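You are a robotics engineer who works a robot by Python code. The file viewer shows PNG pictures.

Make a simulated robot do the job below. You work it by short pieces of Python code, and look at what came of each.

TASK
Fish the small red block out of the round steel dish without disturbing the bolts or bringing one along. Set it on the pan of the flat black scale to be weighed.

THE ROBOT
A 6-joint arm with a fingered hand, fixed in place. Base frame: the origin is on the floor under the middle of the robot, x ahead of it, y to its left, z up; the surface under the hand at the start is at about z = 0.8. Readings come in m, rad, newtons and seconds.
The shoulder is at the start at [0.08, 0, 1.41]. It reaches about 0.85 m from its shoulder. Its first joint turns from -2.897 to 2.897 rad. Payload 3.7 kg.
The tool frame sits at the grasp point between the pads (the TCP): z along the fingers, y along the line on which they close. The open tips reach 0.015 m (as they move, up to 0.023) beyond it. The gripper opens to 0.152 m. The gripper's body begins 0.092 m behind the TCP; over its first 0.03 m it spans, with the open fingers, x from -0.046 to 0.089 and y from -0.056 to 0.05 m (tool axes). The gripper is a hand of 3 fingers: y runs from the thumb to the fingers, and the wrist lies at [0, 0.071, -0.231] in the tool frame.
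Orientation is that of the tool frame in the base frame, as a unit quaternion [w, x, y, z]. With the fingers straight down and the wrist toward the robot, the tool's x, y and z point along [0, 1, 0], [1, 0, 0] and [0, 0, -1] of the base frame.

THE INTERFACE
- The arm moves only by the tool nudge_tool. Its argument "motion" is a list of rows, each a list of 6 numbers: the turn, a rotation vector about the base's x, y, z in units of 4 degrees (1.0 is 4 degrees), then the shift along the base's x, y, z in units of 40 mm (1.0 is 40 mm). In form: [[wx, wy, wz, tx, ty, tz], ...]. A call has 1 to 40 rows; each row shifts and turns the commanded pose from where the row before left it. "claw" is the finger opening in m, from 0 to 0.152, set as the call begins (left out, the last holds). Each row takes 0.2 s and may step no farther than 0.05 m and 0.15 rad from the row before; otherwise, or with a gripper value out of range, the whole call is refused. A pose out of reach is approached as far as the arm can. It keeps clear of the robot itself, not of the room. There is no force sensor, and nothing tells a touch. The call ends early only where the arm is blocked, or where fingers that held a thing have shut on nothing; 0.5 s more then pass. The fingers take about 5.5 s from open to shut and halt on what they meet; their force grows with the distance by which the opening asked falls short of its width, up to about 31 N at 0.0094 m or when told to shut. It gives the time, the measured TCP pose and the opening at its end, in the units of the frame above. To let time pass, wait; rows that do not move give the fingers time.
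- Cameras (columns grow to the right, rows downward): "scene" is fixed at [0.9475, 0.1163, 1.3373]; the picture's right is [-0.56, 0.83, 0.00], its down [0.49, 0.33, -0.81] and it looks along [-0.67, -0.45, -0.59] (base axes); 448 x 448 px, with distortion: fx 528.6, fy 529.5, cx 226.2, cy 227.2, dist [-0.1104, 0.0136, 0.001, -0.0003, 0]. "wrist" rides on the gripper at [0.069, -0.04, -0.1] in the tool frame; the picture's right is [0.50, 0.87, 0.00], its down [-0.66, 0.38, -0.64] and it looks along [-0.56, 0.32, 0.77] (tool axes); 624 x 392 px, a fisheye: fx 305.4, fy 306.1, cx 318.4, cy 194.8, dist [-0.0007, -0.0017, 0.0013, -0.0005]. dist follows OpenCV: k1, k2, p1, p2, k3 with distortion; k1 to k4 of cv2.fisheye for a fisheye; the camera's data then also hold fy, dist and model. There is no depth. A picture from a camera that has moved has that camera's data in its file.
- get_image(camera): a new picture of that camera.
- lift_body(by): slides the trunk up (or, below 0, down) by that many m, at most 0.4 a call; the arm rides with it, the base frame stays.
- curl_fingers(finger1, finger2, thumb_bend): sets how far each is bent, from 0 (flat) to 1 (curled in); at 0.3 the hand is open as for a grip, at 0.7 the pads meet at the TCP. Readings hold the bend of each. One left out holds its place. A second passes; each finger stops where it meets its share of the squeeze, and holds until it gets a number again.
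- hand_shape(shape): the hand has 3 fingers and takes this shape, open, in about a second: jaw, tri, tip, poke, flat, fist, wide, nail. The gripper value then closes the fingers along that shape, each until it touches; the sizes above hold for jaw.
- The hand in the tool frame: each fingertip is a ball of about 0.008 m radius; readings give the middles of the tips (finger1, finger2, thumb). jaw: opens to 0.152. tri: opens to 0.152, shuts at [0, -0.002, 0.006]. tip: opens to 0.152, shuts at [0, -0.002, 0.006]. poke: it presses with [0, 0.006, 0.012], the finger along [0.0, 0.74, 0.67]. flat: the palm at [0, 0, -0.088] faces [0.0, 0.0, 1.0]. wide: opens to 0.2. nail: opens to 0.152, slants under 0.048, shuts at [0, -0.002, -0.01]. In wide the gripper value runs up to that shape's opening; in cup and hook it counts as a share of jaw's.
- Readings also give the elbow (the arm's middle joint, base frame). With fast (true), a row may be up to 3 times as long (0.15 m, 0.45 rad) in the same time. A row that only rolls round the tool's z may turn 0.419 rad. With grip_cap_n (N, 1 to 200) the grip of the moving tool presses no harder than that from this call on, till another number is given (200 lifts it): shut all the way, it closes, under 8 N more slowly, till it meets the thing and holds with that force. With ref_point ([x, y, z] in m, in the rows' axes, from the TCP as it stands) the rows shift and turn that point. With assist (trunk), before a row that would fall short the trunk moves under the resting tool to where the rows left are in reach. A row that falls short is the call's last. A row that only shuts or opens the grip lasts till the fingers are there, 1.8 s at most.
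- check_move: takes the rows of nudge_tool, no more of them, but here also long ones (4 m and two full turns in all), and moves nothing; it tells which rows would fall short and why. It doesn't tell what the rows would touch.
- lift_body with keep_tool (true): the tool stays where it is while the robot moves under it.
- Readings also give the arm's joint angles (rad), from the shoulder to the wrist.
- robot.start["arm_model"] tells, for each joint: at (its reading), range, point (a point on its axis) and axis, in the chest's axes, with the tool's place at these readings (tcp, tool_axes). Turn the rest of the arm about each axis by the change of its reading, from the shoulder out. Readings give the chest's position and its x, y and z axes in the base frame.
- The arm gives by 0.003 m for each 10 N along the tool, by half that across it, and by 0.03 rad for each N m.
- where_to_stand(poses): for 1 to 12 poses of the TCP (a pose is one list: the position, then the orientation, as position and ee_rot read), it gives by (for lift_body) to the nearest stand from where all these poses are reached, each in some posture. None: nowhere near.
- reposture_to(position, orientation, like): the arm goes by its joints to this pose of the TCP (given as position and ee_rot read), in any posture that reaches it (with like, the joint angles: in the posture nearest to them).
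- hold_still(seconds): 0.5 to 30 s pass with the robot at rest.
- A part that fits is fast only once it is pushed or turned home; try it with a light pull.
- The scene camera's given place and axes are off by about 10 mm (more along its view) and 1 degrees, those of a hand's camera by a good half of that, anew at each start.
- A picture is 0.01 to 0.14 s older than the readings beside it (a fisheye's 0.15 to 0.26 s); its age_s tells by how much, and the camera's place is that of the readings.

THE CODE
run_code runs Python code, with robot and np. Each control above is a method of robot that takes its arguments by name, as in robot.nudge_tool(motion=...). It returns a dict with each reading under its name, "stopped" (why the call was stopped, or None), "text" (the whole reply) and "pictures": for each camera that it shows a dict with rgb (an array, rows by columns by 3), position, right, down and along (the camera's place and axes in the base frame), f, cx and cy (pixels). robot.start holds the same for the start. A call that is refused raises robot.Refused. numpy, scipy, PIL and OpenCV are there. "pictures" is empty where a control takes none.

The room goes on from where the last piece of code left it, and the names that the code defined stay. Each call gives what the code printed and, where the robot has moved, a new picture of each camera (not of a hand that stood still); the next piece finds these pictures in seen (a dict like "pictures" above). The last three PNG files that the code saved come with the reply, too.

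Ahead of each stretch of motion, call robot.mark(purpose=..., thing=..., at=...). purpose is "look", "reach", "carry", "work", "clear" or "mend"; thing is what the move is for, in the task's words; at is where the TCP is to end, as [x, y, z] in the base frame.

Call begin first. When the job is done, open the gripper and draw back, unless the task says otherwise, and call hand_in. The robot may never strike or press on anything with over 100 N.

Request:
begin()

```text
The code runs in /workdir/runs/start0.
clock: 0.0
position: [0.415, -0.4335, 1.0531]
ee_rot: [0.001, 0.707, 0.707, 0.001]
gripper_width: 0.152
shape: jaw
bend: [0.3, 0.3, 0.3]
fingertips: [[0.0734, 0.0416, 0.0055], [-0.0732, 0.0411, 0.0059], [0.0002, -0.0832, 0.0052]]
joint angles: [0.817, 1.213, 0.0, 0.339, -0.545, -2.011, -0.937]
elbow: [0.309, -0.2414, 1.3259]
trunk travel left (down, up): [-0.77, 0.07]
chest position: [0.0009, -0.0016, 1.4097]
chest axes: [[1.0, 0.0, 0.0], [0.0, 1.0, 0.0002], [0.0, -0.0002, 1.0]]
at 0 s; pictures: scene, wrist
```

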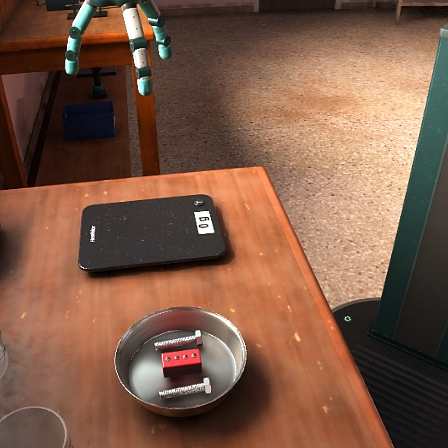

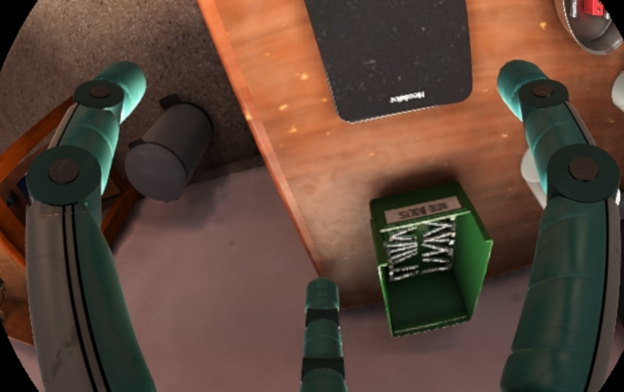

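```python
import cv2
from PIL import Image
from scipy.spatial.transform import Rotation as R
S=robot.start
print(S.keys())
for k,v in S['pictures'].items():
    print(k,{a:b for a,b in v.items() if a!='rgb'})
print(S['arm_model'])
def crop(p,box,s,name):
    im=Image.fromarray(p['rgb']).crop(box); im=im.resize((im.width*s,im.height*s),Image.BICUBIC); im.save(name)
sc0=S['pictures']['scene']; wr0=S['pictures']['wrist']
crop(sc0,(105,295,255,425),7,'a.png')
crop(sc0,(60,180,250,290),6,'b.png')
crop(wr0,(0,0,624,392),2,'c.png')
```

```text
dict_keys(['stopped', 'text', 'clock', 'position', 'ee_rot', 'gripper_width', 'shape', 'bend', 'fingertips', 'joint angles', 'elbow', 'trunk travel left (down, up)', 'chest position', 'chest axes', 'pictures', 'arm_model'])
scene {'position': array([0.9475, 0.1163, 1.3373]), 'right': array([-0.5578,  0.83  ,  0.    ]), 'down': array([ 0.4865,  0.3269, -0.8102]), 'along': array([-0.6725, -0.452 , -0.5861]), 'f': 528.6, 'cx': 226.2, 'cy': 227.2, 'fy': 529.5, 'dist': array([-0.1104,  0.0136,  0.001 , -0.0003,  0.    ]), 'model': 'radial', 'age_s': 0.027}
wrist {'position': array([ 0.3759, -0.3636,  1.1534]), 'right': array([8.654e-01, 5.011e-01, 4.000e-04]), 'down': array([ 0.3836, -0.6628,  0.6431]), 'along': array([ 0.3225, -0.5564, -0.7657]), 'f': 305.4, 'cx': 318.4, 'cy': 194.8, 'fy': 306.1, 'dist': array([-0.0007, -0.0017,  0.0013, -0.0005]), 'model': 'fisheye', 'age_s': 0.234}
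{'at': [0.81769, 1.21283, 0.0, 0.33929, -0.54454, -2.0101, -0.93707], 'range': [[-2.86234, 2.86234], [-1.15192, 2.16421], [0.0, 0.0], [0.03491, 2.56563], [-2.86234, 2.86234], [-2.00713, 0.95993], [-3.00197, 3.00197]], 'point': [[0.08, 0.0002, 0.0983], [0.08, 0.0002, 0.0001], [0.1455, -0.0697, -0.0358], [0.307, -0.242, -0.0866], [0.3638, -0.3026, -0.1232], [0.4855, -0.4324, -0.1265], [0.4405, -0.4324, -0.1802]], 'axis': [[0.0, -0.0002, -1.0], [-0.7296, -0.6839, 0.0001], [0.0, 0.0, 0.0], [-0.7296, -0.6839, 0.0001], [0.6838, -0.7294, -0.0185], [-0.6174, -0.5919, 0.5181], [-0.6427, -0.0001, -0.7661]], 'slides': [False, False, False, False, False, False, False], 'tcp': [0.4148, -0.4324, -0.3571], 'tool_axes': [[0.0001, 1.0, -0.0002], [1.0, -0.0001, 0.0001], [0.0001, -0.0002, -1.0]]}
at 0 s; pictures: a.png, b.png, c.png
```

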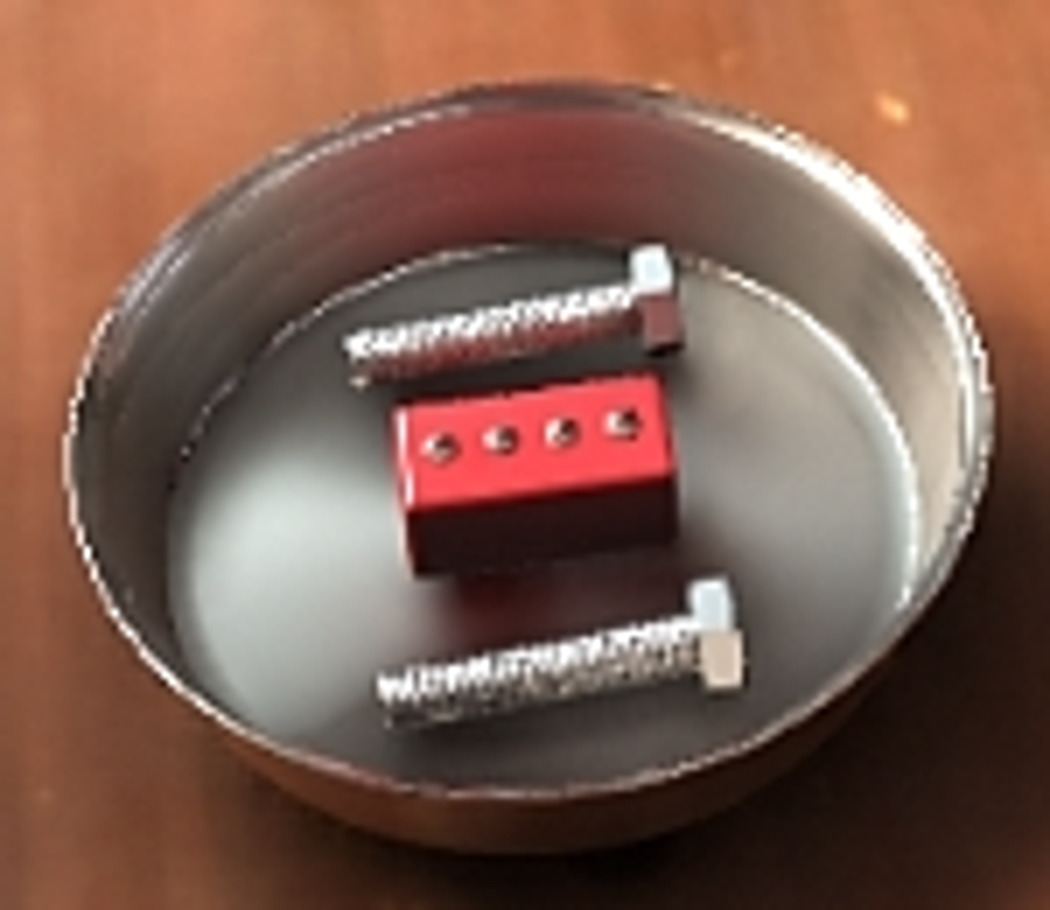

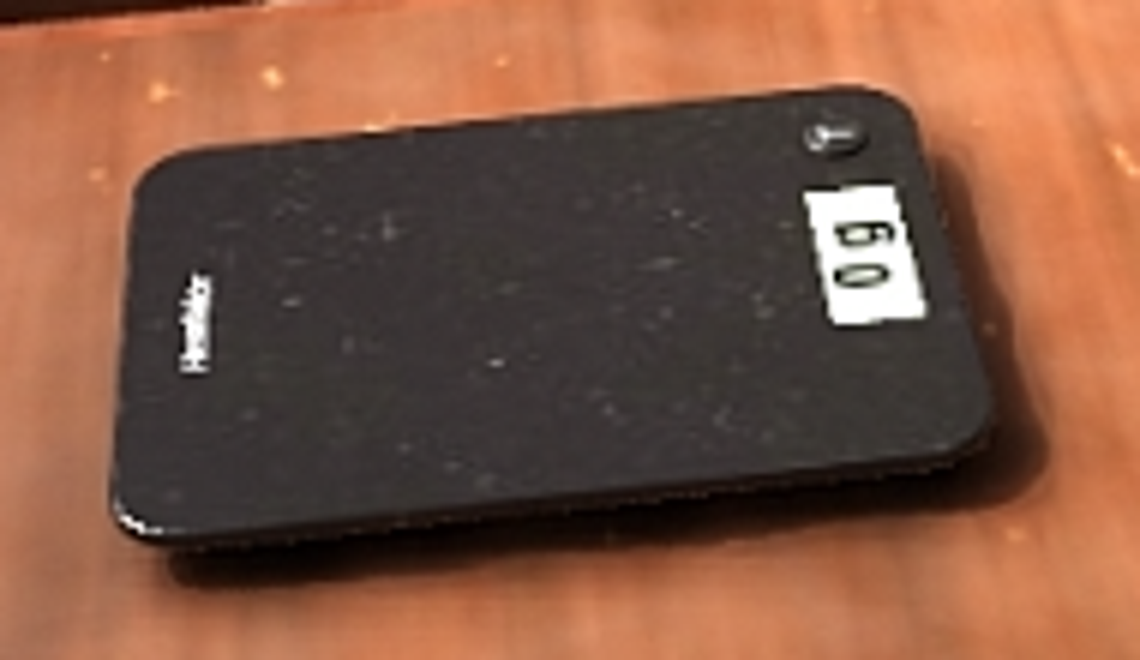

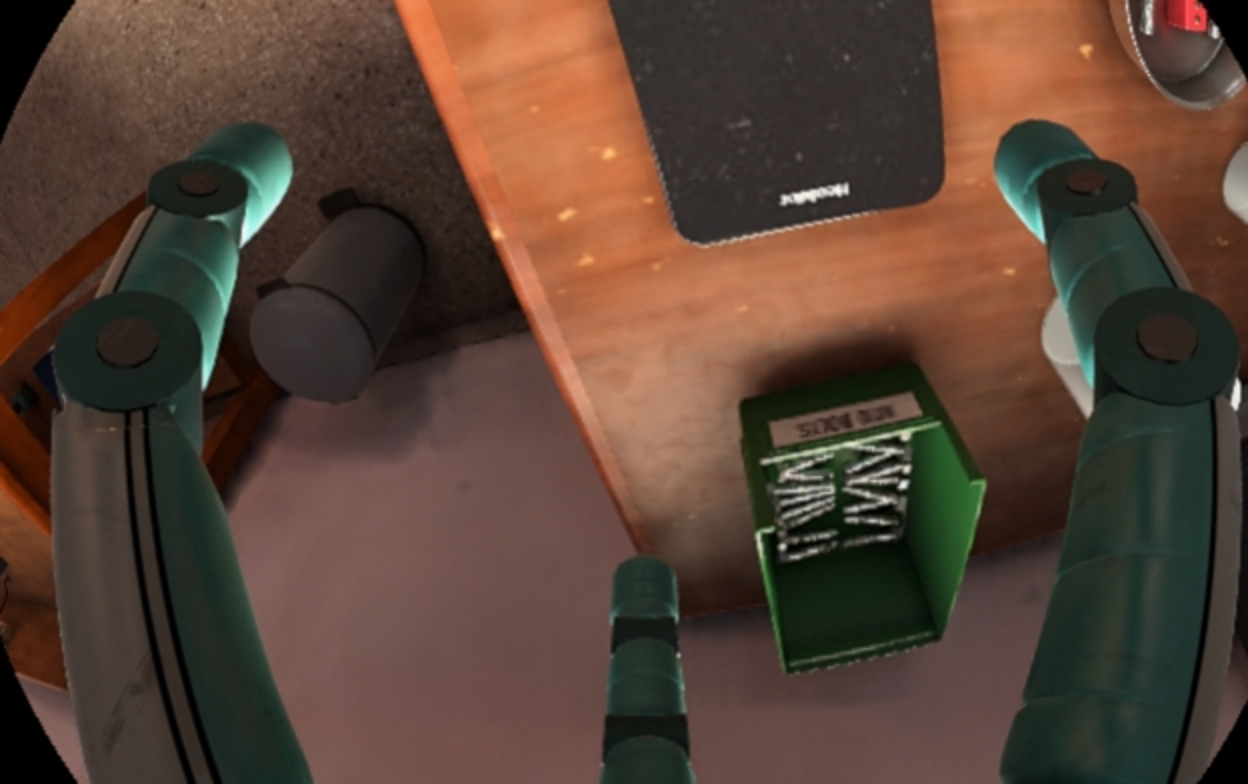

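```python
def K(p): return np.array([[p['f'],0,p['cx']],[0,p['fy'],p['cy']],[0,0,1.]])
def Rc(p): return np.stack([p['right'],p['down'],p['along']],1)
def ray(p,uv):
    a=np.array(uv,float).reshape(-1,1,2)
    if p['model']=='fisheye': n=cv2.fisheye.undistortPoints(a,K(p),np.array(p['dist'],float))
    else: n=cv2.undistortPoints(a,K(p),np.array(p['dist'],float))
    d=np.c_[n.reshape(-1,2),np.ones(len(a))]@Rc(p).T
    return (d/np.linalg.norm(d,axis=1,keepdims=True)).squeeze()
def onz(p,uv,z):
    d=ray(p,uv); o=np.array(p['position']); t=(z-o[2])/d[...,2]
    return o+d*np.expand_dims(t,-1)
def proj(p,X):
    c=(np.array(X,float).reshape(-1,3)-p['position'])@Rc(p)
    if p['model']=='fisheye': uv,_=cv2.fisheye.projectPoints(c.reshape(-1,1,3),np.zeros(3),np.zeros(3),K(p),np.array(p['dist'],float))
    else: uv,_=cv2.projectPoints(c.reshape(-1,1,3),np.zeros(3),np.zeros(3),K(p),np.array(p['dist'],float))
    return uv.squeeze()
def tri(obs):
    A=np.zeros((3,3));b=np.zeros(3)
    for p,uv in obs:
        d=ray(p,uv);M=np.eye(3)-np.outer(d,d);A+=M;b+=M@p['position']
    X=np.linalg.solve(A,b)
    return X,[np.linalg.norm(np.cross(X-p['position'],ray(p,uv))) for p,uv in obs]
np.set_printoptions(precision=4,suppress=True)
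A=lambda x,y:(105+(x+.5)/7-.5,295+(y+.5)/7-.5)
B=lambda x,y:(60+(x+.5)/6-.5,180+(y+.5)/6-.5)
C=lambda x,y:((x+.5)/2-.5,(y+.5)/2-.5)
print('logo',tri([(sc0,B(197,323)),(wr0,C(814,194))]))
print('spot',tri([(sc0,B(160,92)),(wr0,C(608,152))]))
print('block corner',tri([(sc0,A(407,510)),(wr0,C(1207,33))]))
Rt=R.from_quat(np.roll(S['ee_rot'],-1))
for t in S['fingertips']:
    X=S['position']+Rt.apply(t); print(X,proj(sc0,X),proj(wr0,X))
for z in (0.82,0.825):
    c=onz(sc0,[A(393,405),A(660,374),A(672,472),A(407,510)],z); print(c, c.mean(0), np.linalg.norm(c-np.roll(c,1,0),axis=1))
print('bot',onz(sc0,[A(416,578),A(680,540)],0.802))
print('bolts',onz(sc0,[A(352,360),A(680,300),A(382,700),A(742,640)],0.808))
def fitc(P):
    s=np.linalg.lstsq(np.c_[2*P[:,:2],np.ones(len(P))],(P[:,:2]**2).sum(1),rcond=None)[0]; r=np.sqrt(s[2]+s[0]**2+s[1]**2); return s[:2],r,np.std(np.linalg.norm(P[:,:2]-s[:2],axis=1))
for z in (0.83,0.84,0.85):
    print('rim',z,fitc(onz(sc0,[A(68,460),A(140,280),A(300,150),A(550,85),A(800,140),A(930,265),A(988,420),A(910,610),A(750,740),A(520,797),A(300,762),A(130,620)],z)))
print('floor',fitc(onz(sc0,[A(185,455),A(290,325),A(490,246),A(760,290),A(880,420),A(915,540)],0.802)))
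print('scale',onz(sc0,[B(135,155),B(905,78),B(1003,445),B(105,545),B(865,255),B(835,135)],0.82))
crop(sc0,(0,0,448,448),2,'a.png')
crop(wr0,(540,0,624,120),8,'b.png')
```

```text
logo (array([ 0.5185, -0.4195,  0.8508]), [np.float64(0.002560653035932148), np.float64(0.0025606530359320876)])
spot (array([ 0.4327, -0.4811,  0.8486]), [np.float64(0.031659602072953194), np.float64(0.03165960207295311)])
block corner (array([ 0.6612, -0.162 ,  0.8551]), [np.float64(0.0015664072624526975), np.float64(0.0015664072624525713)])
[ 0.4566 -0.3601  1.0477] [137.1197 109.8952] [495.2116  97.4244]
[ 0.4561 -0.5067  1.0473] [64.9454 89.1971] [314.7024 286.0744]
[ 0.3318 -0.4333  1.0477] [155.4286  73.5259] [139.0293  99.6175]
[[ 0.6241 -0.2009  0.82  ]
 [ 0.591  -0.1653  0.82  ]
 [ 0.6082 -0.1501  0.82  ]
 [ 0.6413 -0.1836  0.82  ]] [ 0.6162 -0.175   0.82  ] [0.0244 0.0486 0.0229 0.0471]
[[ 0.6272 -0.1978  0.825 ]
 [ 0.5945 -0.1626  0.825 ]
 [ 0.6115 -0.1475  0.825 ]
 [ 0.6443 -0.1807  0.825 ]] [ 0.6194 -0.1721  0.825 ] [0.0242 0.0481 0.0227 0.0467]
bot [[ 0.6417 -0.183   0.802 ]
 [ 0.6082 -0.1489  0.802 ]]
bolts [[ 0.6125 -0.2216  0.808 ]
 [ 0.5658 -0.1795  0.808 ]
 [ 0.6687 -0.168   0.808 ]
 [ 0.6237 -0.1242  0.808 ]]
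rim 0.83 (array([ 0.6173, -0.1741]), np.float64(0.0804592285709995), np.float64(0.0008011978627585437))
rim 0.84 (array([ 0.6238, -0.1684]), np.float64(0.07887320001647766), np.float64(0.0007854044887637002))
rim 0.85 (array([ 0.6303, -0.1626]), np.float64(0.07728717146195233), np.float64(0.0007696111147688453))
floor (array([ 0.6188, -0.1735]), np.float64(0.06786227348300154), np.float64(0.0006830389223277087))
scale [[ 0.4424 -0.5334  0.82  ]
 [ 0.2802 -0.3671  0.82  ]
 [ 0.4121 -0.2425  0.82  ]
 [ 0.5721 -0.4078  0.82  ]
 [ 0.3629 -0.3224  0.82  ]
 [ 0.3178 -0.3661  0.82  ]]
at 0 s; pictures: a.png, b.png
```

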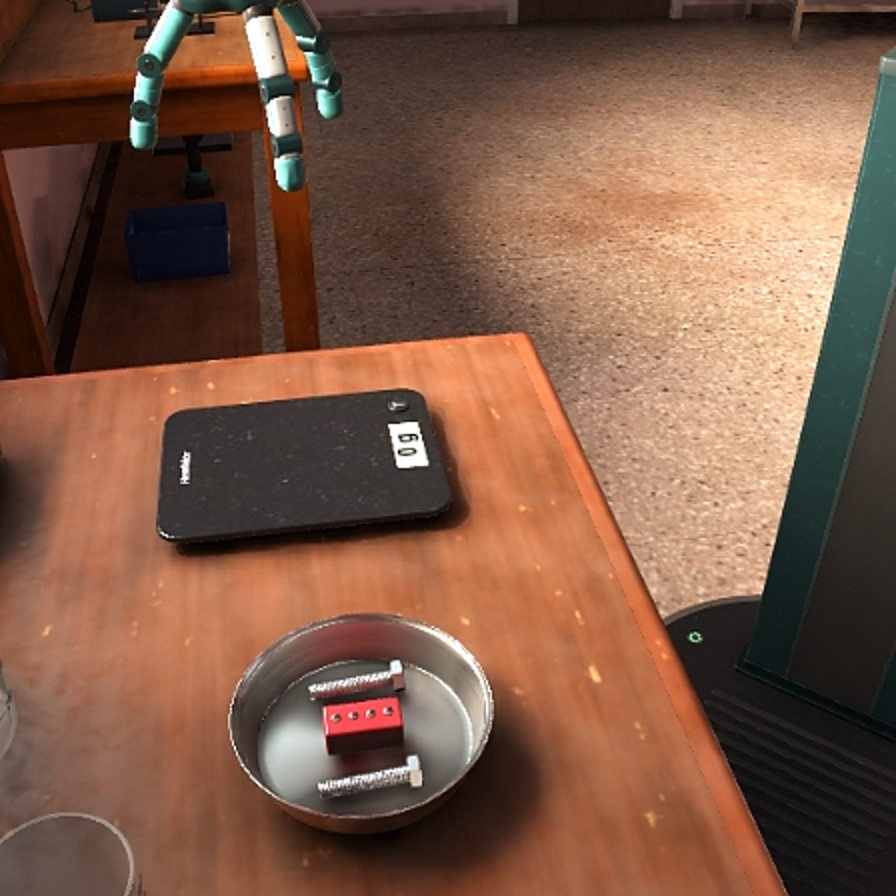

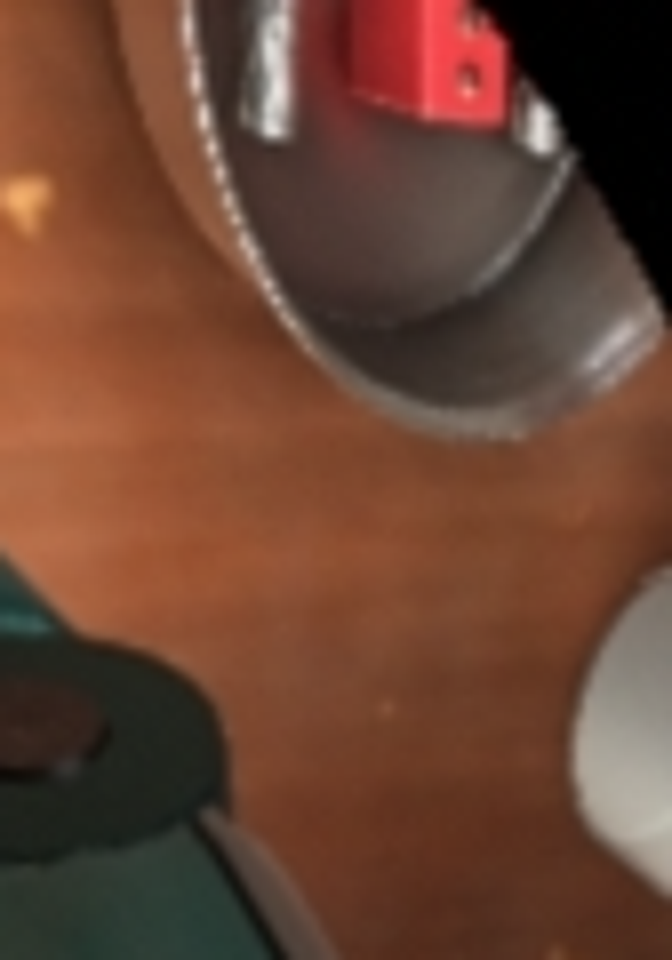

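```python
from PIL import ImageDraw
def tipsW(s):
    Rt=R.from_quat(np.roll(s['ee_rot'],-1)); return np.array(s['position'])+Rt.apply(np.array(s['fingertips']))
def sph(p,X,r,n=40):
    d=X-p['position'];L=np.linalg.norm(d);d=d/L;a=np.cross(d,[0.1,0.2,1]);a/=np.linalg.norm(a);b=np.cross(d,a)
    t=np.linspace(0,2*np.pi,n);rr=r/np.sqrt(1-(r/L)**2)
    return proj(p,X+rr*(np.outer(np.cos(t),a)+np.outer(np.sin(t),b)))
def view(p,box,s,name=None,lines=(),pts=(),gam=1.0):
    a=(255*(p['rgb']/255.)**gam).astype(np.uint8)
    im=Image.fromarray(a).crop(box); im=im.resize((im.width*s,im.height*s),Image.BICUBIC); d=ImageDraw.Draw(im)
    f=lambda q:((q[0]-box[0]+.5)*s-.5,(q[1]-box[1]+.5)*s-.5)
    for l in lines: d.line([f(q) for q in l],fill=(255,255,0),width=1)
    for q in pts:
        x,y=f(q); d.ellipse([x-2,y-2,x+2,y+2],fill=(0,255,0))
    if name: im.save(name)
    return im
T=tipsW(S)
view(sc0,(50,0,190,125),8,'a.png',[sph(sc0,X,.008) for X in T])
view(wr0,(0,0,624,392),2,'b.png',[sph(wr0,X,.008) for X in T],gam=.7)
view(sc0,(0,150,330,448),4,'c.png')
```

```text
at 0 s; pictures: a.png, b.png, c.png
```

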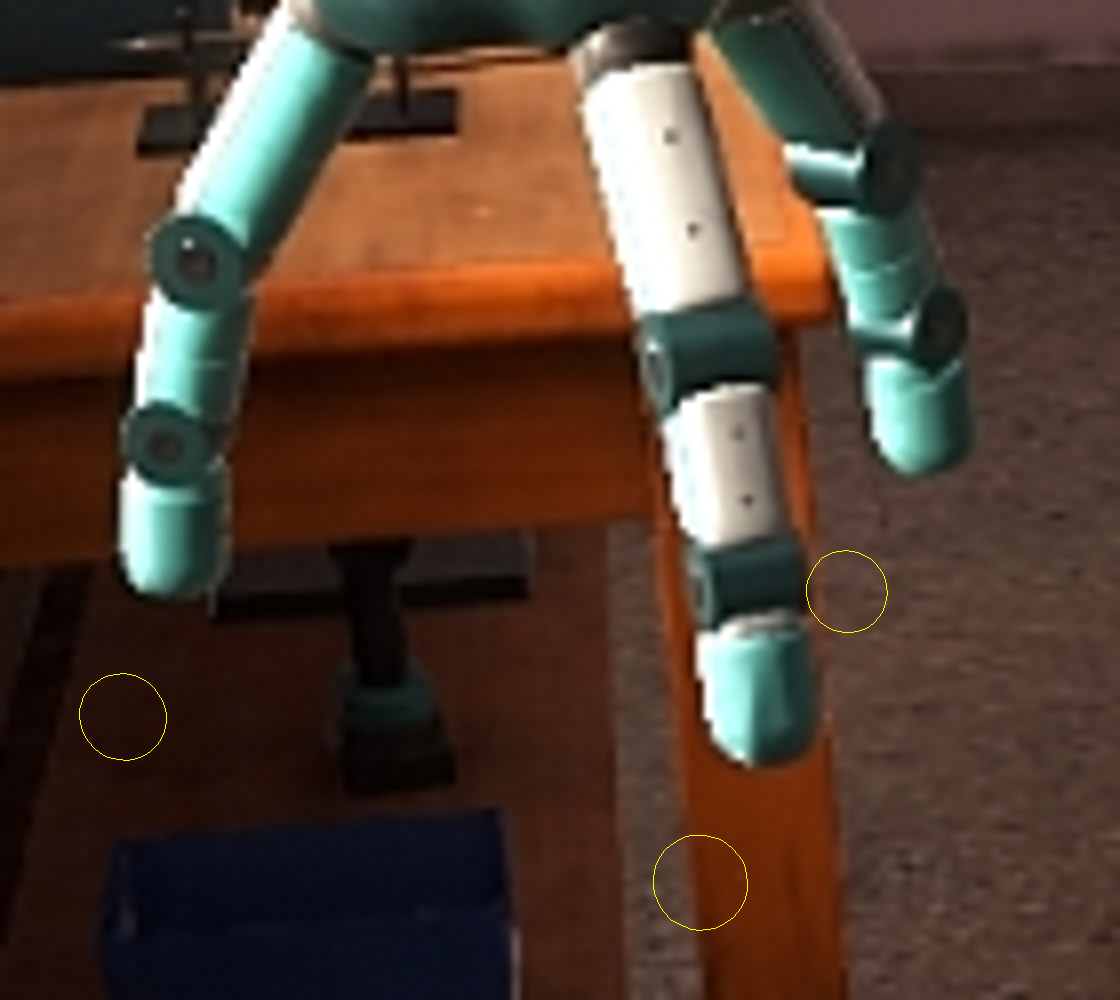

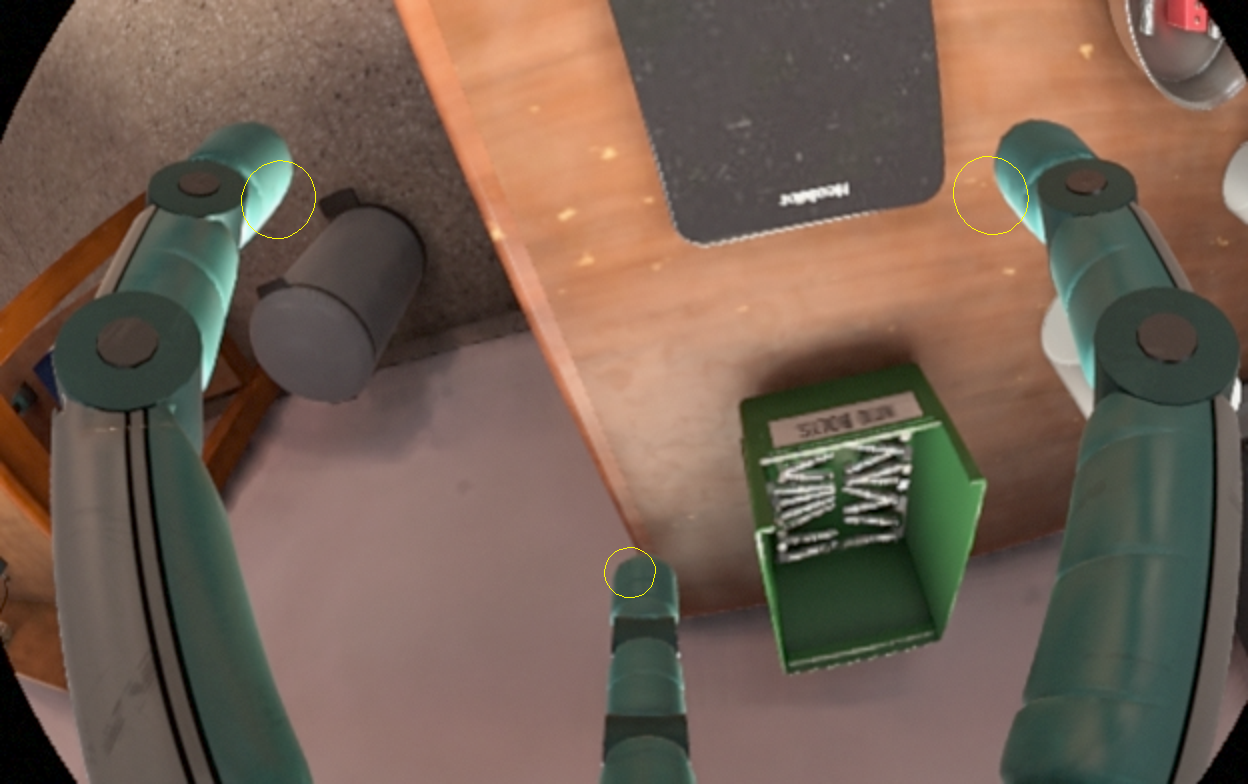

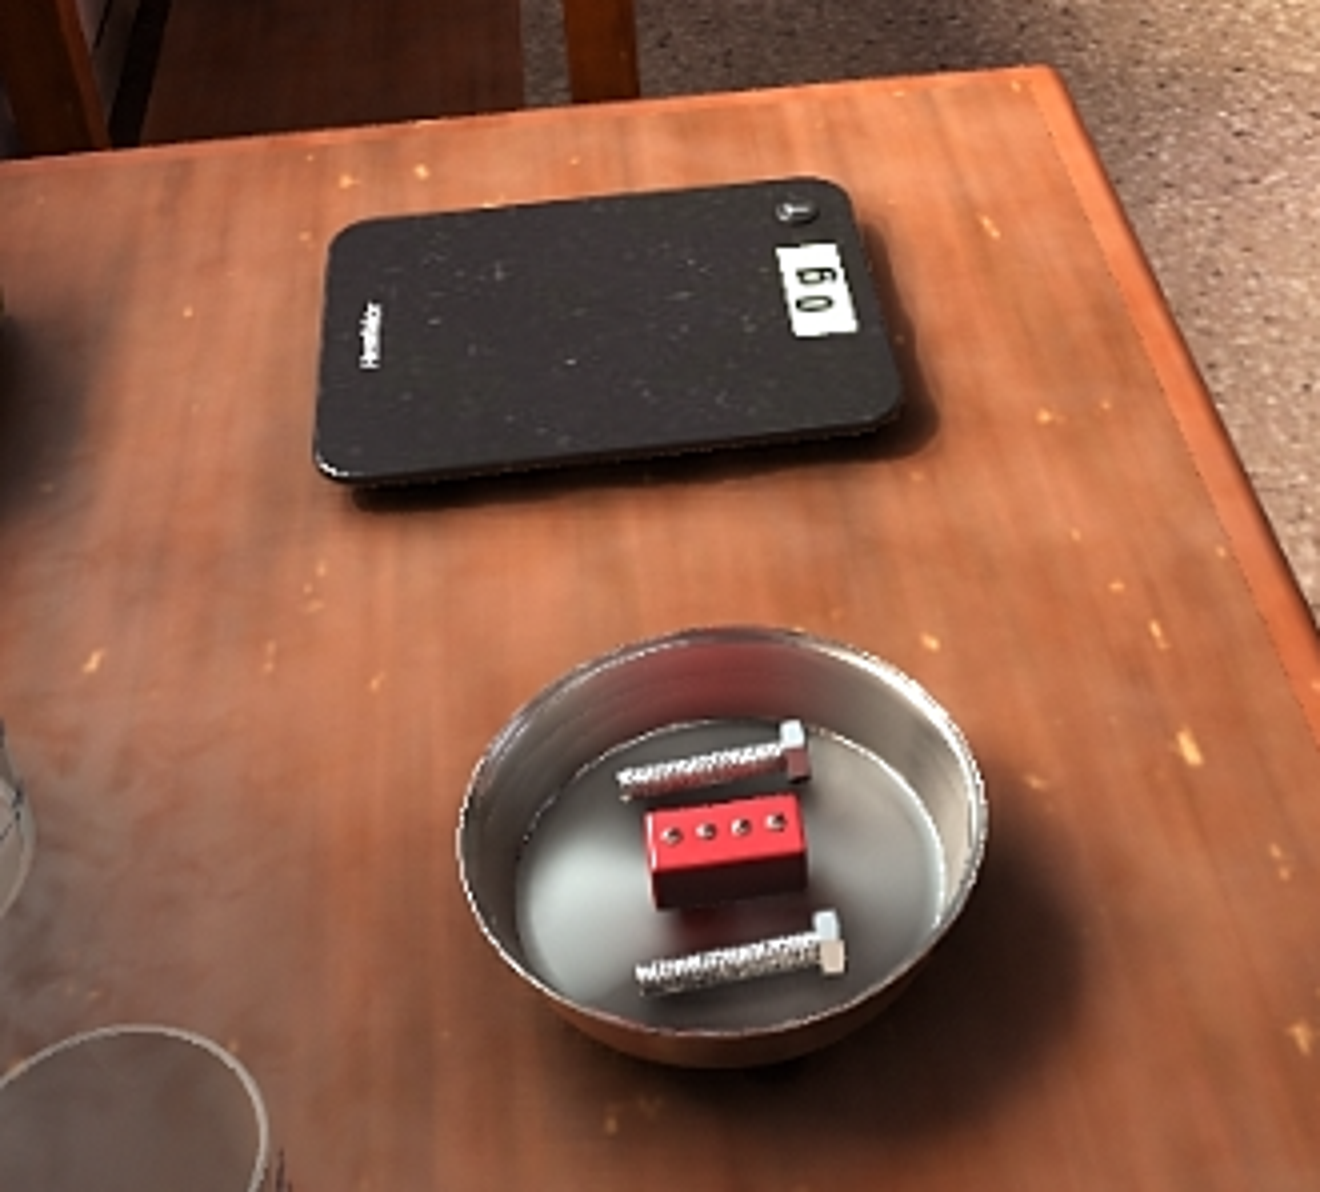

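```python
from scipy.optimize import least_squares
def U(box,s): return lambda x,y:(box[0]+(x+.5)/s-.5,box[1]+(y+.5)/s-.5)
def rot(s): return R.from_quat(np.roll(s['ee_rot'],-1))
def corr(p,e):
    q=dict(p); M=Rc(p); u,_,vt=np.linalg.svd(M); M=u@vt
    q['position']=np.array(p['position'])+M@e[:3]; M=M@R.from_rotvec(e[3:6]).as_matrix()
    q['right'],q['down'],q['along']=M.T; return q
V={'s0':sc0,'w0':wr0}
Ua=U((50,0),8);Uc=U((0,150),4);Ub=U((540,0),8)
known=[('s0',T[0],Ua(760,712),1),('s0',T[1],Ua(172,550),1),('s0',T[2],Ua(921,428),1),
       ('w0',T[0],C(1036,162),2),('w0',T[1],C(645,585),2),('w0',T[2],C(250,165),2)]
feat={'logo':[('s0',B(197,323)),('w0',C(814,194))],
      'bc':[('s0',A(407,510)),('w0',Ub(505,128))],
      'bc2':[('s0',A(393,405)),('w0',Ub(422,120))],
      'h1':[('s0',A(440,447)),('w0',Ub(468,76))],
      't1':[('s0',Uc(346,181)),('w0',C(567,213))],
      't2':[('s0',Uc(422,172)),('w0',C(608,152))]}
def cam(k,e=None):
    e=E if e is None else e
    return corr(V[k],e[:6] if k[0]=='s' else e[6:12])
def ba(verbose=True,skip=()):
    global E,P
    names=[n for n in feat if n not in skip]
    x0=np.r_[np.zeros(12),np.concatenate([tri([(V[k],uv) for k,uv in feat[n]])[0] for n in names])]
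    sig=np.r_[.01,.01,.015,[.0175]*3,.006,.006,.008,[.01]*3]
    def res(x):
        cs={k:cam(k,x) for k in V}; r=[x[:12]/sig]
        for k,X,uv,s in known: r.append((proj(cs[k],X)-uv)/s)
        for i,n in enumerate(names):
            for k,uv in feat[n]: r.append((proj(cs[k],x[12+3*i:15+3*i])-uv)/.7)
        return np.concatenate(r)
    o=least_squares(res,x0,loss='soft_l1',f_scale=2,x_scale=.01)
    E=o.x[:12];P={n:o.x[12+3*i:15+3*i] for i,n in enumerate(names)}
    sd=np.sqrt(np.diag(np.linalg.inv(o.jac.T@o.jac)))
    if verbose:
        print('E',E,'\nsd',sd[:12])
        for k,X,uv,s in known: print(k,(proj(cam(k),X)-uv).round(1),end='; ')
        print()
        for i,n in enumerate(names): print(n,P[n],sd[12+3*i:15+3*i],[(k,(proj(cam(k),P[n])-uv).round(1).tolist()) for k,uv in feat[n]])
ba(skip=('t1','t2'))
for q in [(346,181),(422,172),(188,312),(574,160),(93,660),(305,236),(1045,68)]:
    X=onz(cam('s0'),Uc(*q),0.80); print(q,X,proj(cam('w0'),X)*2)
```

```text
E [-0.001   0.0087  0.0159 -0.0205 -0.0145 -0.0108 -0.0025  0.0028  0.0148
  0.0054 -0.0024  0.0054] 
sd [0.0051 0.0072 0.0106 0.0098 0.0073 0.0068 0.0015 0.001  0.0009 0.0072
 0.0088 0.0062]
s0 [0.2 0.3]; s0 [ 0.4 -0.2]; s0 [-0.8  0. ]; w0 [ 1.4 -0.2]; w0 [-2.4 -1.7]; w0 [0.5 1.2]; 
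logo [ 0.5297 -0.4316  0.8192] [0.0023 0.0023 0.0039] [('s0', [-0.0, -0.0]), ('w0', [-0.0, -0.0])]
bc [ 0.6726 -0.165   0.836 ] [0.0039 0.0036 0.0046] [('s0', [-0.3, -0.0]), ('w0', [0.1, -0.4])]
bc2 [ 0.657  -0.1809  0.8358] [0.0037 0.0034 0.0044] [('s0', [-0.0, -0.0]), ('w0', [0.0, -0.0])]
h1 [ 0.6594 -0.1679  0.8366] [0.0037 0.0035 0.0045] [('s0', [0.4, -0.0]), ('w0', [-0.1, 0.5])]
(346, 181) [ 0.4412 -0.5452  0.8   ] [586.5453 258.5324]
(422, 172) [ 0.4163 -0.522   0.8   ] [567.8215 211.7577]
(188, 312) [ 0.5471 -0.5269  0.8   ] [740.4486 308.0765]
(574, 160) [ 0.3698 -0.4719  0.8   ] [534.7908 106.6848]
(93, 660) [ 0.6965 -0.3982  0.8   ] [1003.4859  272.829 ]
(305, 236) [ 0.4814 -0.5279  0.8   ] [655.3851 265.0558]
(1045, 68) [ 0.1787 -0.3401  0.8   ] [ 339.7889 -213.0944]
at 0 s; pictures: none, as the robot has not moved
```

```python
for i,(a,b) in enumerate([((346,181),(586,260)),((422,172),(567,213)),((188,312),(742,309)),((574,160),(535,108)),((93,660),(1010,271)),((305,236),(656,267))]):
    feat['t%d'%(i+1)]=[('s0',Uc(*a)),('w0',C(*b))]
ba()
zt=P['bc'][2]
c=onz(cam('s0'),[A(393,405),A(660,374),A(672,472),A(407,510)],zt); print(c, c.mean(0), np.linalg.norm(c-np.roll(c,1,0),axis=1))
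ax=(c[0]+c[3]-c[1]-c[2]);ax/=np.linalg.norm(ax); yaw=np.degrees(np.arctan2(ax[1],ax[0]));print(yaw)
for z in (.88,.92,.96): print('glass',fitc(onz(cam('s0'),[Uc(0,1080),Uc(60,1040),Uc(140,1027),Uc(230,1060),Uc(267,1140)],z)))
R0=R.from_matrix(np.array([[0,1,0],[1,0,0],[0,0,-1.]]).T)
def ori(y): return R.from_euler('z',y,degrees=True)*R0
def ease(n):
    t=np.linspace(0,1,n+1); return t*t*(3-2*t)
def rows_from(ps,rs):
    return [list(np.degrees((rs[i+1]*rs[i].inv()).as_rotvec())/4)+list((ps[i+1]-ps[i])/.04) for i in range(len(ps)-1)]
def path(p0,r0,p1,r1,n,ctrl=()):
    from math import comb
    s=ease(n); cp=[np.array(p0)]+[np.array(c) for c in ctrl]+[np.array(p1)]; m=len(cp)-1
    ps=[sum(comb(m,j)*u**j*(1-u)**(m-j)*cp[j] for j in range(m+1)) for u in s]
    dv=(r1*r0.inv()).as_rotvec(); rs=[R.from_rotvec(dv*u)*r0 for u in s]
    return rows_from(ps,rs)
hov=c.mean(0)-ax*.008; hov[2]=0.95
rows=path(S['position'],rot(S),hov,ori(yaw),18,ctrl=[[hov[0],hov[1],1.04]])
print(hov,np.abs(rows).max(0))
print(robot.check_move(motion=rows+[[0,0,0,0,0,-3.3]])['text'])
```

```text
E [-0.0007  0.0114  0.0199 -0.0159 -0.0157 -0.0111 -0.003   0.0029  0.0148
  0.0059  0.0008  0.0074] 
sd [0.0045 0.0067 0.0091 0.0086 0.0061 0.0066 0.0014 0.001  0.0009 0.0069
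 0.0081 0.0058]
s0 [0.2 0.1]; s0 [ 0.3 -0.2]; s0 [-0.5  0.2]; w0 [ 1.2 -0.3]; w0 [-2.2 -1.6]; w0 [0.6 1.4]; 
logo [ 0.5296 -0.4308  0.8209] [0.0022 0.0021 0.0034] [('s0', [-0.1, -0.0]), ('w0', [-0.0, -0.0])]
bc [ 0.6723 -0.1648  0.838 ] [0.0037 0.0035 0.0039] [('s0', [-0.4, -0.0]), ('w0', [0.1, -0.4])]
bc2 [ 0.6568 -0.1806  0.8378] [0.0036 0.0033 0.0037] [('s0', [-0.1, -0.0]), ('w0', [0.0, -0.1])]
h1 [ 0.6593 -0.1677  0.8386] [0.0036 0.0034 0.0038] [('s0', [0.4, -0.0]), ('w0', [-0.1, 0.4])]
t1 [ 0.4412 -0.5445  0.802 ] [0.0021 0.003  0.0041] [('s0', [-0.0, -0.0]), ('w0', [-0.0, -0.0])]
t2 [ 0.4163 -0.5215  0.8018] [0.0021 0.0028 0.0041] [('s0', [0.1, 0.0]), ('w0', [0.0, 0.0])]
t3 [ 0.5473 -0.5251  0.8026] [0.0025 0.0028 0.0038] [('s0', [-0.1, -0.0]), ('w0', [-0.0, -0.1])]
t4 [ 0.3705 -0.4712  0.8024] [0.0021 0.0024 0.0042] [('s0', [0.0, 0.0]), ('w0', [0.0, 0.0])]
t5 [ 0.6969 -0.3933  0.8048] [0.0038 0.0027 0.0039] [('s0', [0.3, 0.1]), ('w0', [-0.0, 0.3])]
t6 [ 0.4817 -0.5269  0.8024] [0.0022 0.0028 0.0039] [('s0', [-0.2, -0.1]), ('w0', [-0.0, -0.2])]
[[ 0.6569 -0.1803  0.838 ]
 [ 0.6262 -0.1483  0.838 ]
 [ 0.6414 -0.1344  0.838 ]
 [ 0.6721 -0.1644  0.838 ]] [ 0.6491 -0.1569  0.838 ] [0.022  0.0443 0.0206 0.043 ]
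-45.29415577420792
glass (array([ 0.8357, -0.1883]), np.float64(0.038235636025142475), np.float64(0.00039942278041023364))
glass (array([ 0.8452, -0.1609]), np.float64(0.034731050459804506), np.float64(0.00036281265812094295))
glass (array([ 0.8548, -0.1335]), np.float64(0.031226464894455564), np.float64(0.0003262025358316385))
[ 0.6435 -0.1512  0.95  ] [0.0013 0.0032 0.9397 0.6264 0.7739 0.2578]
would fall short: row 6, 7, 8, 9, 10, 11, 12, 13, 14, 15, 16, 17, 18, 19 (row 6: joint 3, 5 at its end (1 is at the shoulder); short by 0.03 m and 0.035 rad; no clear posture reaches the last pose from here; with assist the robot looks for a place from which the rows are in reach)
fingertips at the last pose, as now bent (base frame): [[0.725, -0.129, 0.812], [0.621, -0.232, 0.812], [0.584, -0.091, 0.812]]
at 0 s; pictures: scene, wrist
```

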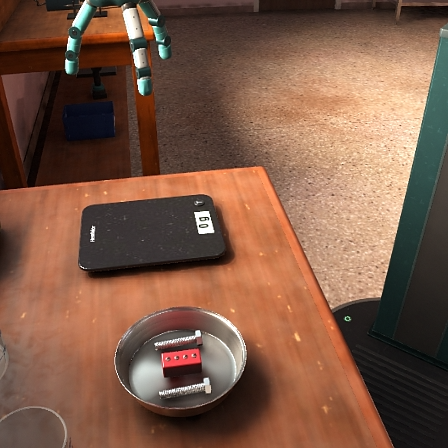

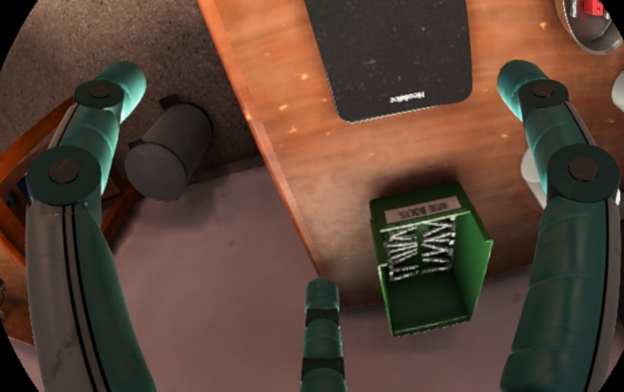

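```python
AM=S['arm_model']; at=np.array(AM['at']); rng=np.array(AM['range']); idx=[0,1,3,4,5,6]
chest0=np.array(S['chest position'])
def fk(q6,dz=0):
    q=at.copy(); q[idx]=q6
    p=np.array(AM['tcp']); M=np.array(AM['tool_axes']).T
    for j in reversed(idx):
        a=np.array(AM['axis'][j]);a/=np.linalg.norm(a); Rj=R.from_rotvec(a*(q[j]-at[j])).as_matrix(); o=np.array(AM['point'][j])
        p=o+Rj@(p-o); M=Rj@M
    return p+chest0+[0,0,dz],R.from_matrix(M)
def ik(p,r,q0,dz=0):
    def f(q):
        a,b=fk(q,dz); return np.r_[a-p,.3*(b*r.inv()).as_rotvec()]
    lo,hi=rng[idx].T
    o=least_squares(f,np.clip(q0,lo+1e-4,hi-1e-4),bounds=(lo,hi)); return o.x,np.linalg.norm(o.fun)
def pose(p,r): return list(map(float,p))+list(map(float,np.roll(r.as_quat(),1)))
sp=onz(cam('s0'),[B(135,155),B(905,78),B(1003,445),B(105,545),B(865,255)],0.821);print(sp,sp[:4].mean(0))
for y in (yaw,yaw+180):
    print(y,robot.where_to_stand(poses=[pose(hov,ori(y)),pose([hov[0],hov[1],.82],ori(y)),pose([.47,-.37,.84],ori(y))])['text'])
for dz in (0,-.05,-.1,-.15,-.2,-.25,-.3):
    print(dz)
    for p in ([hov[0],hov[1],.95],[hov[0],hov[1],.9],[hov[0],hov[1],.825],[.47,-.37,.9],[.47,-.37,.84]):
        q,e=ik(np.array(p),ori(yaw),at[idx]+[0,0,.3,0,.3,0],dz); print('   ',np.array(p),q.round(2),round(e,4))
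```

```text
[[ 0.4858 -0.5019  0.821 ]
 [ 0.332  -0.3487  0.821 ]
 [ 0.4503 -0.2318  0.821 ]
 [ 0.6031 -0.3848  0.821 ]
 [ 0.4069 -0.3066  0.821 ]] [ 0.4678 -0.3668  0.821 ]
-45.29415577420792 by: None
134.70584422579208 by: None
0
    [ 0.6435 -0.1512  0.95  ] [ 0.31  1.12  0.24  0.32 -1.86  0.48] 0.06
    [ 0.6435 -0.1512  0.9   ] [ 0.31  1.05  0.24  0.31 -1.76  0.46] 0.0748
    [ 0.6435 -0.1512  0.825 ] [ 0.31  0.94  0.24  0.3  -1.61  0.42] 0.1022
    [ 0.47 -0.37  0.9 ] [ 0.76  1.03  0.24  0.02 -1.87  0.03] 0.0477
    [ 0.47 -0.37  0.84] [ 0.76  0.94  0.24  0.02 -1.74  0.03] 0.0697
-0.05
    [ 0.6435 -0.1512  0.95  ] [ 0.32  1.19  0.24  0.33 -1.95  0.51] 0.048
    [ 0.6435 -0.1512  0.9   ] [ 0.31  1.12  0.24  0.32 -1.86  0.48] 0.06
    [ 0.6435 -0.1512  0.825 ] [ 0.31  1.01  0.24  0.31 -1.71  0.44] 0.0833
    [ 0.47 -0.37  0.9 ] [ 0.76  1.1   0.24  0.02 -1.97  0.03] 0.0324
    [ 0.47 -0.37  0.84] [ 0.76  1.02  0.24  0.02 -1.84  0.03] 0.0511
-0.1
    [ 0.6435 -0.1512  0.95  ] [ 0.32  1.29  0.18  0.34 -2.01  0.53] 0.0391
    [ 0.6435 -0.1512  0.9   ] [ 0.32  1.19  0.24  0.33 -1.95  0.51] 0.048
    [ 0.6435 -0.1512  0.825 ] [ 0.31  1.08  0.24  0.31 -1.81  0.47] 0.0671
    [ 0.47 -0.37  0.9 ] [ 0.76  1.23  0.13  0.02 -2.01  0.03] 0.0206
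    [ 0.47 -0.37  0.84] [ 0.76  1.09  0.24  0.02 -1.95  0.03] 0.0352
-0.15
    [ 0.6435 -0.1512  0.95  ] [ 0.31  1.43  0.04  0.34 -2.01  0.54] 0.0352
    [ 0.6435 -0.1512  0.9   ] [ 0.32  1.29  0.18  0.34 -2.01  0.53] 0.0391
    [ 0.6435 -0.1512  0.825 ] [ 0.32  1.16  0.24  0.32 -1.9   0.5 ] 0.0537
    [ 0.47 -0.37  0.9 ] [ 0.76  1.33  0.03  0.02 -2.01  0.03] 0.0197
    [ 0.47 -0.37  0.84] [ 0.76  1.2   0.16  0.02 -2.01  0.03] 0.0225
-0.2
    [ 0.6435 -0.1512  0.95  ] [ 0.31  1.49  0.03  0.35 -2.01  0.58] 0.0434
    [ 0.6435 -0.1512  0.9   ] [ 0.31  1.43  0.04  0.34 -2.01  0.54] 0.0352
    [ 0.6435 -0.1512  0.825 ] [ 0.32  1.23  0.24  0.33 -2.    0.53] 0.0431
    [ 0.47 -0.37  0.9 ] [ 0.76  1.39  0.03  0.02 -2.01  0.04] 0.0469
    [ 0.47 -0.37  0.84] [ 0.76  1.32  0.03  0.02 -2.01  0.03] 0.0168
-0.25
    [ 0.6435 -0.1512  0.95  ] [ 0.3   1.56  0.03  0.37 -2.01  0.62] 0.0633
    [ 0.6435 -0.1512  0.9   ] [ 0.31  1.49  0.03  0.35 -2.01  0.58] 0.0434
    [ 0.6435 -0.1512  0.825 ] [ 0.32  1.36  0.11  0.34 -2.01  0.53] 0.0365
    [ 0.47 -0.37  0.9 ] [ 0.76  1.45  0.03  0.02 -2.01  0.04] 0.0768
    [ 0.47 -0.37  0.84] [ 0.76  1.38  0.03  0.02 -2.01  0.03] 0.0409
-0.3
    [ 0.6435 -0.1512  0.95  ] [ 0.29  1.62  0.03  0.38 -2.01  0.67] 0.0856
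    [ 0.6435 -0.1512  0.9   ] [ 0.3   1.56  0.03  0.37 -2.01  0.62] 0.0633
    [ 0.6435 -0.1512  0.825 ] [ 0.31  1.46  0.03  0.34 -2.01  0.55] 0.0368
    [ 0.47 -0.37  0.9 ] [ 0.76  1.51  0.03  0.02 -2.01  0.04] 0.1057
    [ 0.47 -0.37  0.84] [ 0.76  1.43  0.03  0.02 -2.01  0.04] 0.0709
at 0 s; pictures: scene, wrist
```

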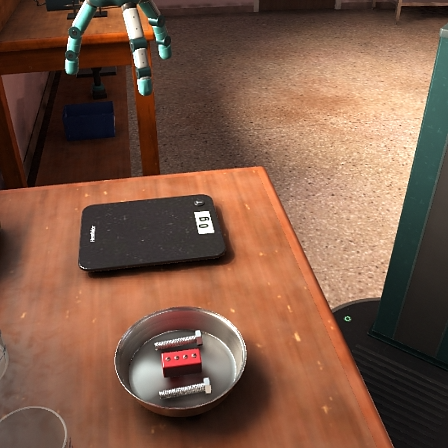

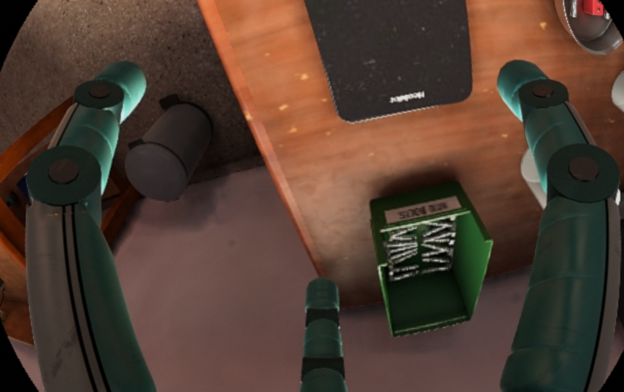

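```python
print(rng[idx])
rs=np.random.default_rng(0)
def iks(p,r,dz,n=12):
    out=[]
    for i in range(n):
        q0=np.r_[.4,1.0,.8,rs.uniform(-2.5,2.5),rs.uniform(-1.8,.8),rs.uniform(-3,3)]
        q,e=ik(np.array(p),r,q0,dz)
        if e<1e-3 and not any(np.abs(q-o).max()<.02 for o in out): out.append(q)
    return out
for k in (1,2,3,4,5):
    y=yaw+60*k
    print('yaw',round(y),robot.where_to_stand(poses=[pose([hov[0],hov[1],.825],ori(y))])['text'],robot.where_to_stand(poses=[pose([hov[0],hov[1],.825],ori(y)),pose([hov[0],hov[1],.92],ori(y))])['text'])
    for dz in (0,-.1,-.2):
        print('  ',dz,[q.round(2).tolist() for q in iks([hov[0],hov[1],.825],ori(y),dz,6)])
```

```text
[[-2.8623  2.8623]
 [-1.1519  2.1642]
 [ 0.0349  2.5656]
 [-2.8623  2.8623]
 [-2.0071  0.9599]
 [-3.002   3.002 ]]
yaw 15 by: None by: None
   0 []
   -0.1 []
   -0.2 []
yaw 75 by: None by: None
   0 []
   -0.1 []
   -0.2 [[0.14, 1.19, 0.29, -0.69, -1.58, -1.41]]
yaw 135 by: -0.3 by: -0.3
   0 []
   -0.1 [[0.19, 0.76, 0.83, -0.44, -1.03, -2.42]]
   -0.2 [[0.19, 0.78, 1.16, -0.38, -1.35, -2.57]]
yaw 195 by: -0.3 by: -0.3
   0 []
   -0.1 [[0.33, 0.76, 0.84, 0.43, -1.02, 2.44]]
   -0.2 [[0.33, 0.78, 1.16, 0.37, -1.35, 2.59]]
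yaw 255 by: None by: None
   0 []
   -0.1 []
   -0.2 [[0.38, 1.16, 0.36, 0.69, -1.6, 1.45]]
at 0 s; pictures: scene, wrist
```

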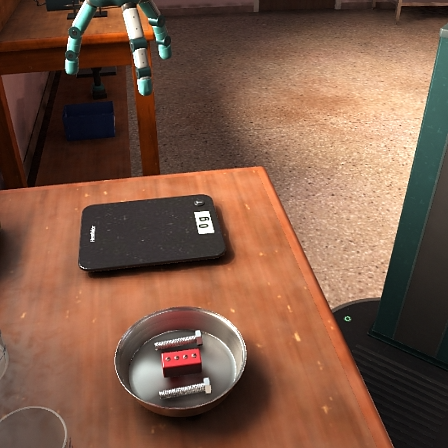

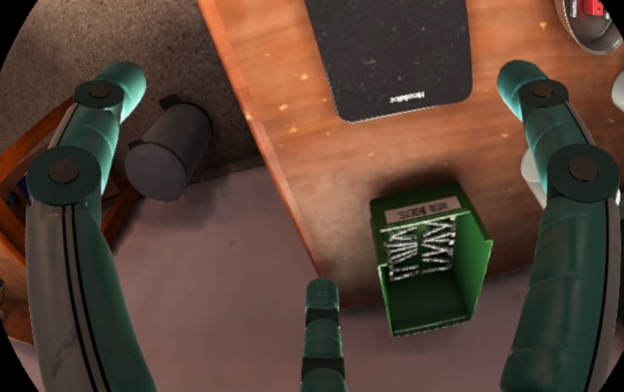

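```python
gy=yaw+180
hov=c.mean(0)+ax*.008; hov[2]=1.08
rows=path(S['position'],rot(S),hov,ori(gy),20)
print(hov,np.abs(rows).max(0))
rows=path(S['position'],rot(S),hov,ori(gy),24)
print(hov,np.abs(rows).max(0))
print(robot.check_move(motion=rows)['text'])
q=at[idx]
for u in ease(24)[::2]:
    q,e=ik(S['position']+(hov-S['position'])*u,ori(gy*u),q); print(q.round(2),round(e,4))
for p,y in (([hov[0],hov[1],.94],gy),([hov[0],hov[1],.82],gy),([.48,-.38,.9],gy-30),([.48,-.38,.835],gy-30)):
    print(ik(np.array(p),ori(y),q,-.14))
```

```text
[ 0.6548 -0.1626  1.08  ] [0.0036 0.0015 2.5173 0.4481 0.5063 0.0503]
[ 0.6548 -0.1626  1.08  ] [0.003  0.0012 2.0999 0.3738 0.4224 0.0419]
would fall short: row 3, 4, 5, 6, 8 (row 3: joint 5 at its end (1 is at the shoulder); short by 0.009 m and 0.052 rad; another posture of the arm reaches the last pose; with assist the robot looks for a place from which the rows are in reach)
fingertips at the last pose, as now bent (base frame): [[0.573, -0.183, 1.073], [0.677, -0.08, 1.073], [0.714, -0.221, 1.074]]
[ 0.82  1.22  0.33 -0.54 -2.01 -0.94] 0.0008
[ 0.8   1.21  0.36 -0.56 -2.01 -0.97] 0.0029
[ 0.76  1.17  0.44 -0.61 -2.01 -1.09] 0.0078
[ 0.7   1.09  0.62 -0.67 -2.01 -1.27] 0.0117
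[ 0.62  0.97  0.88 -0.73 -2.01 -1.5 ] 0.0074
[ 0.53  0.9   1.07 -0.76 -1.97 -1.72] 0.0
[ 0.45  0.87  1.15 -0.74 -1.88 -1.91] 0.0
[ 0.37  0.85  1.2  -0.68 -1.77 -2.08] 0.0
[ 0.31  0.84  1.22 -0.61 -1.67 -2.24] 0.0
[ 0.27  0.85  1.22 -0.52 -1.58 -2.39] 0.0
[ 0.23  0.87  1.19 -0.44 -1.51 -2.51] 0.0
[ 0.21  0.88  1.17 -0.39 -1.46 -2.6 ] 0.0
[ 0.21  0.89  1.16 -0.36 -1.44 -2.63] 0.0
(array([ 0.2084,  0.8887,  1.1578, -0.364 , -1.4442, -2.6263]), np.float64(3.734219959842819e-10))
(array([ 0.2084,  0.8124,  0.8537, -0.4095, -1.0912, -2.4766]), np.float64(7.952901979139715e-11))
(array([ 0.6831,  0.7   ,  1.3889, -0.3899, -1.4995, -2.6018]), np.float64(3.4423579970458286e-12))
(array([ 0.683 ,  0.6397,  1.2493, -0.4027, -1.315 , -2.5237]), np.float64(2.95909802333068e-11))
at 0 s; pictures: scene, wrist
```

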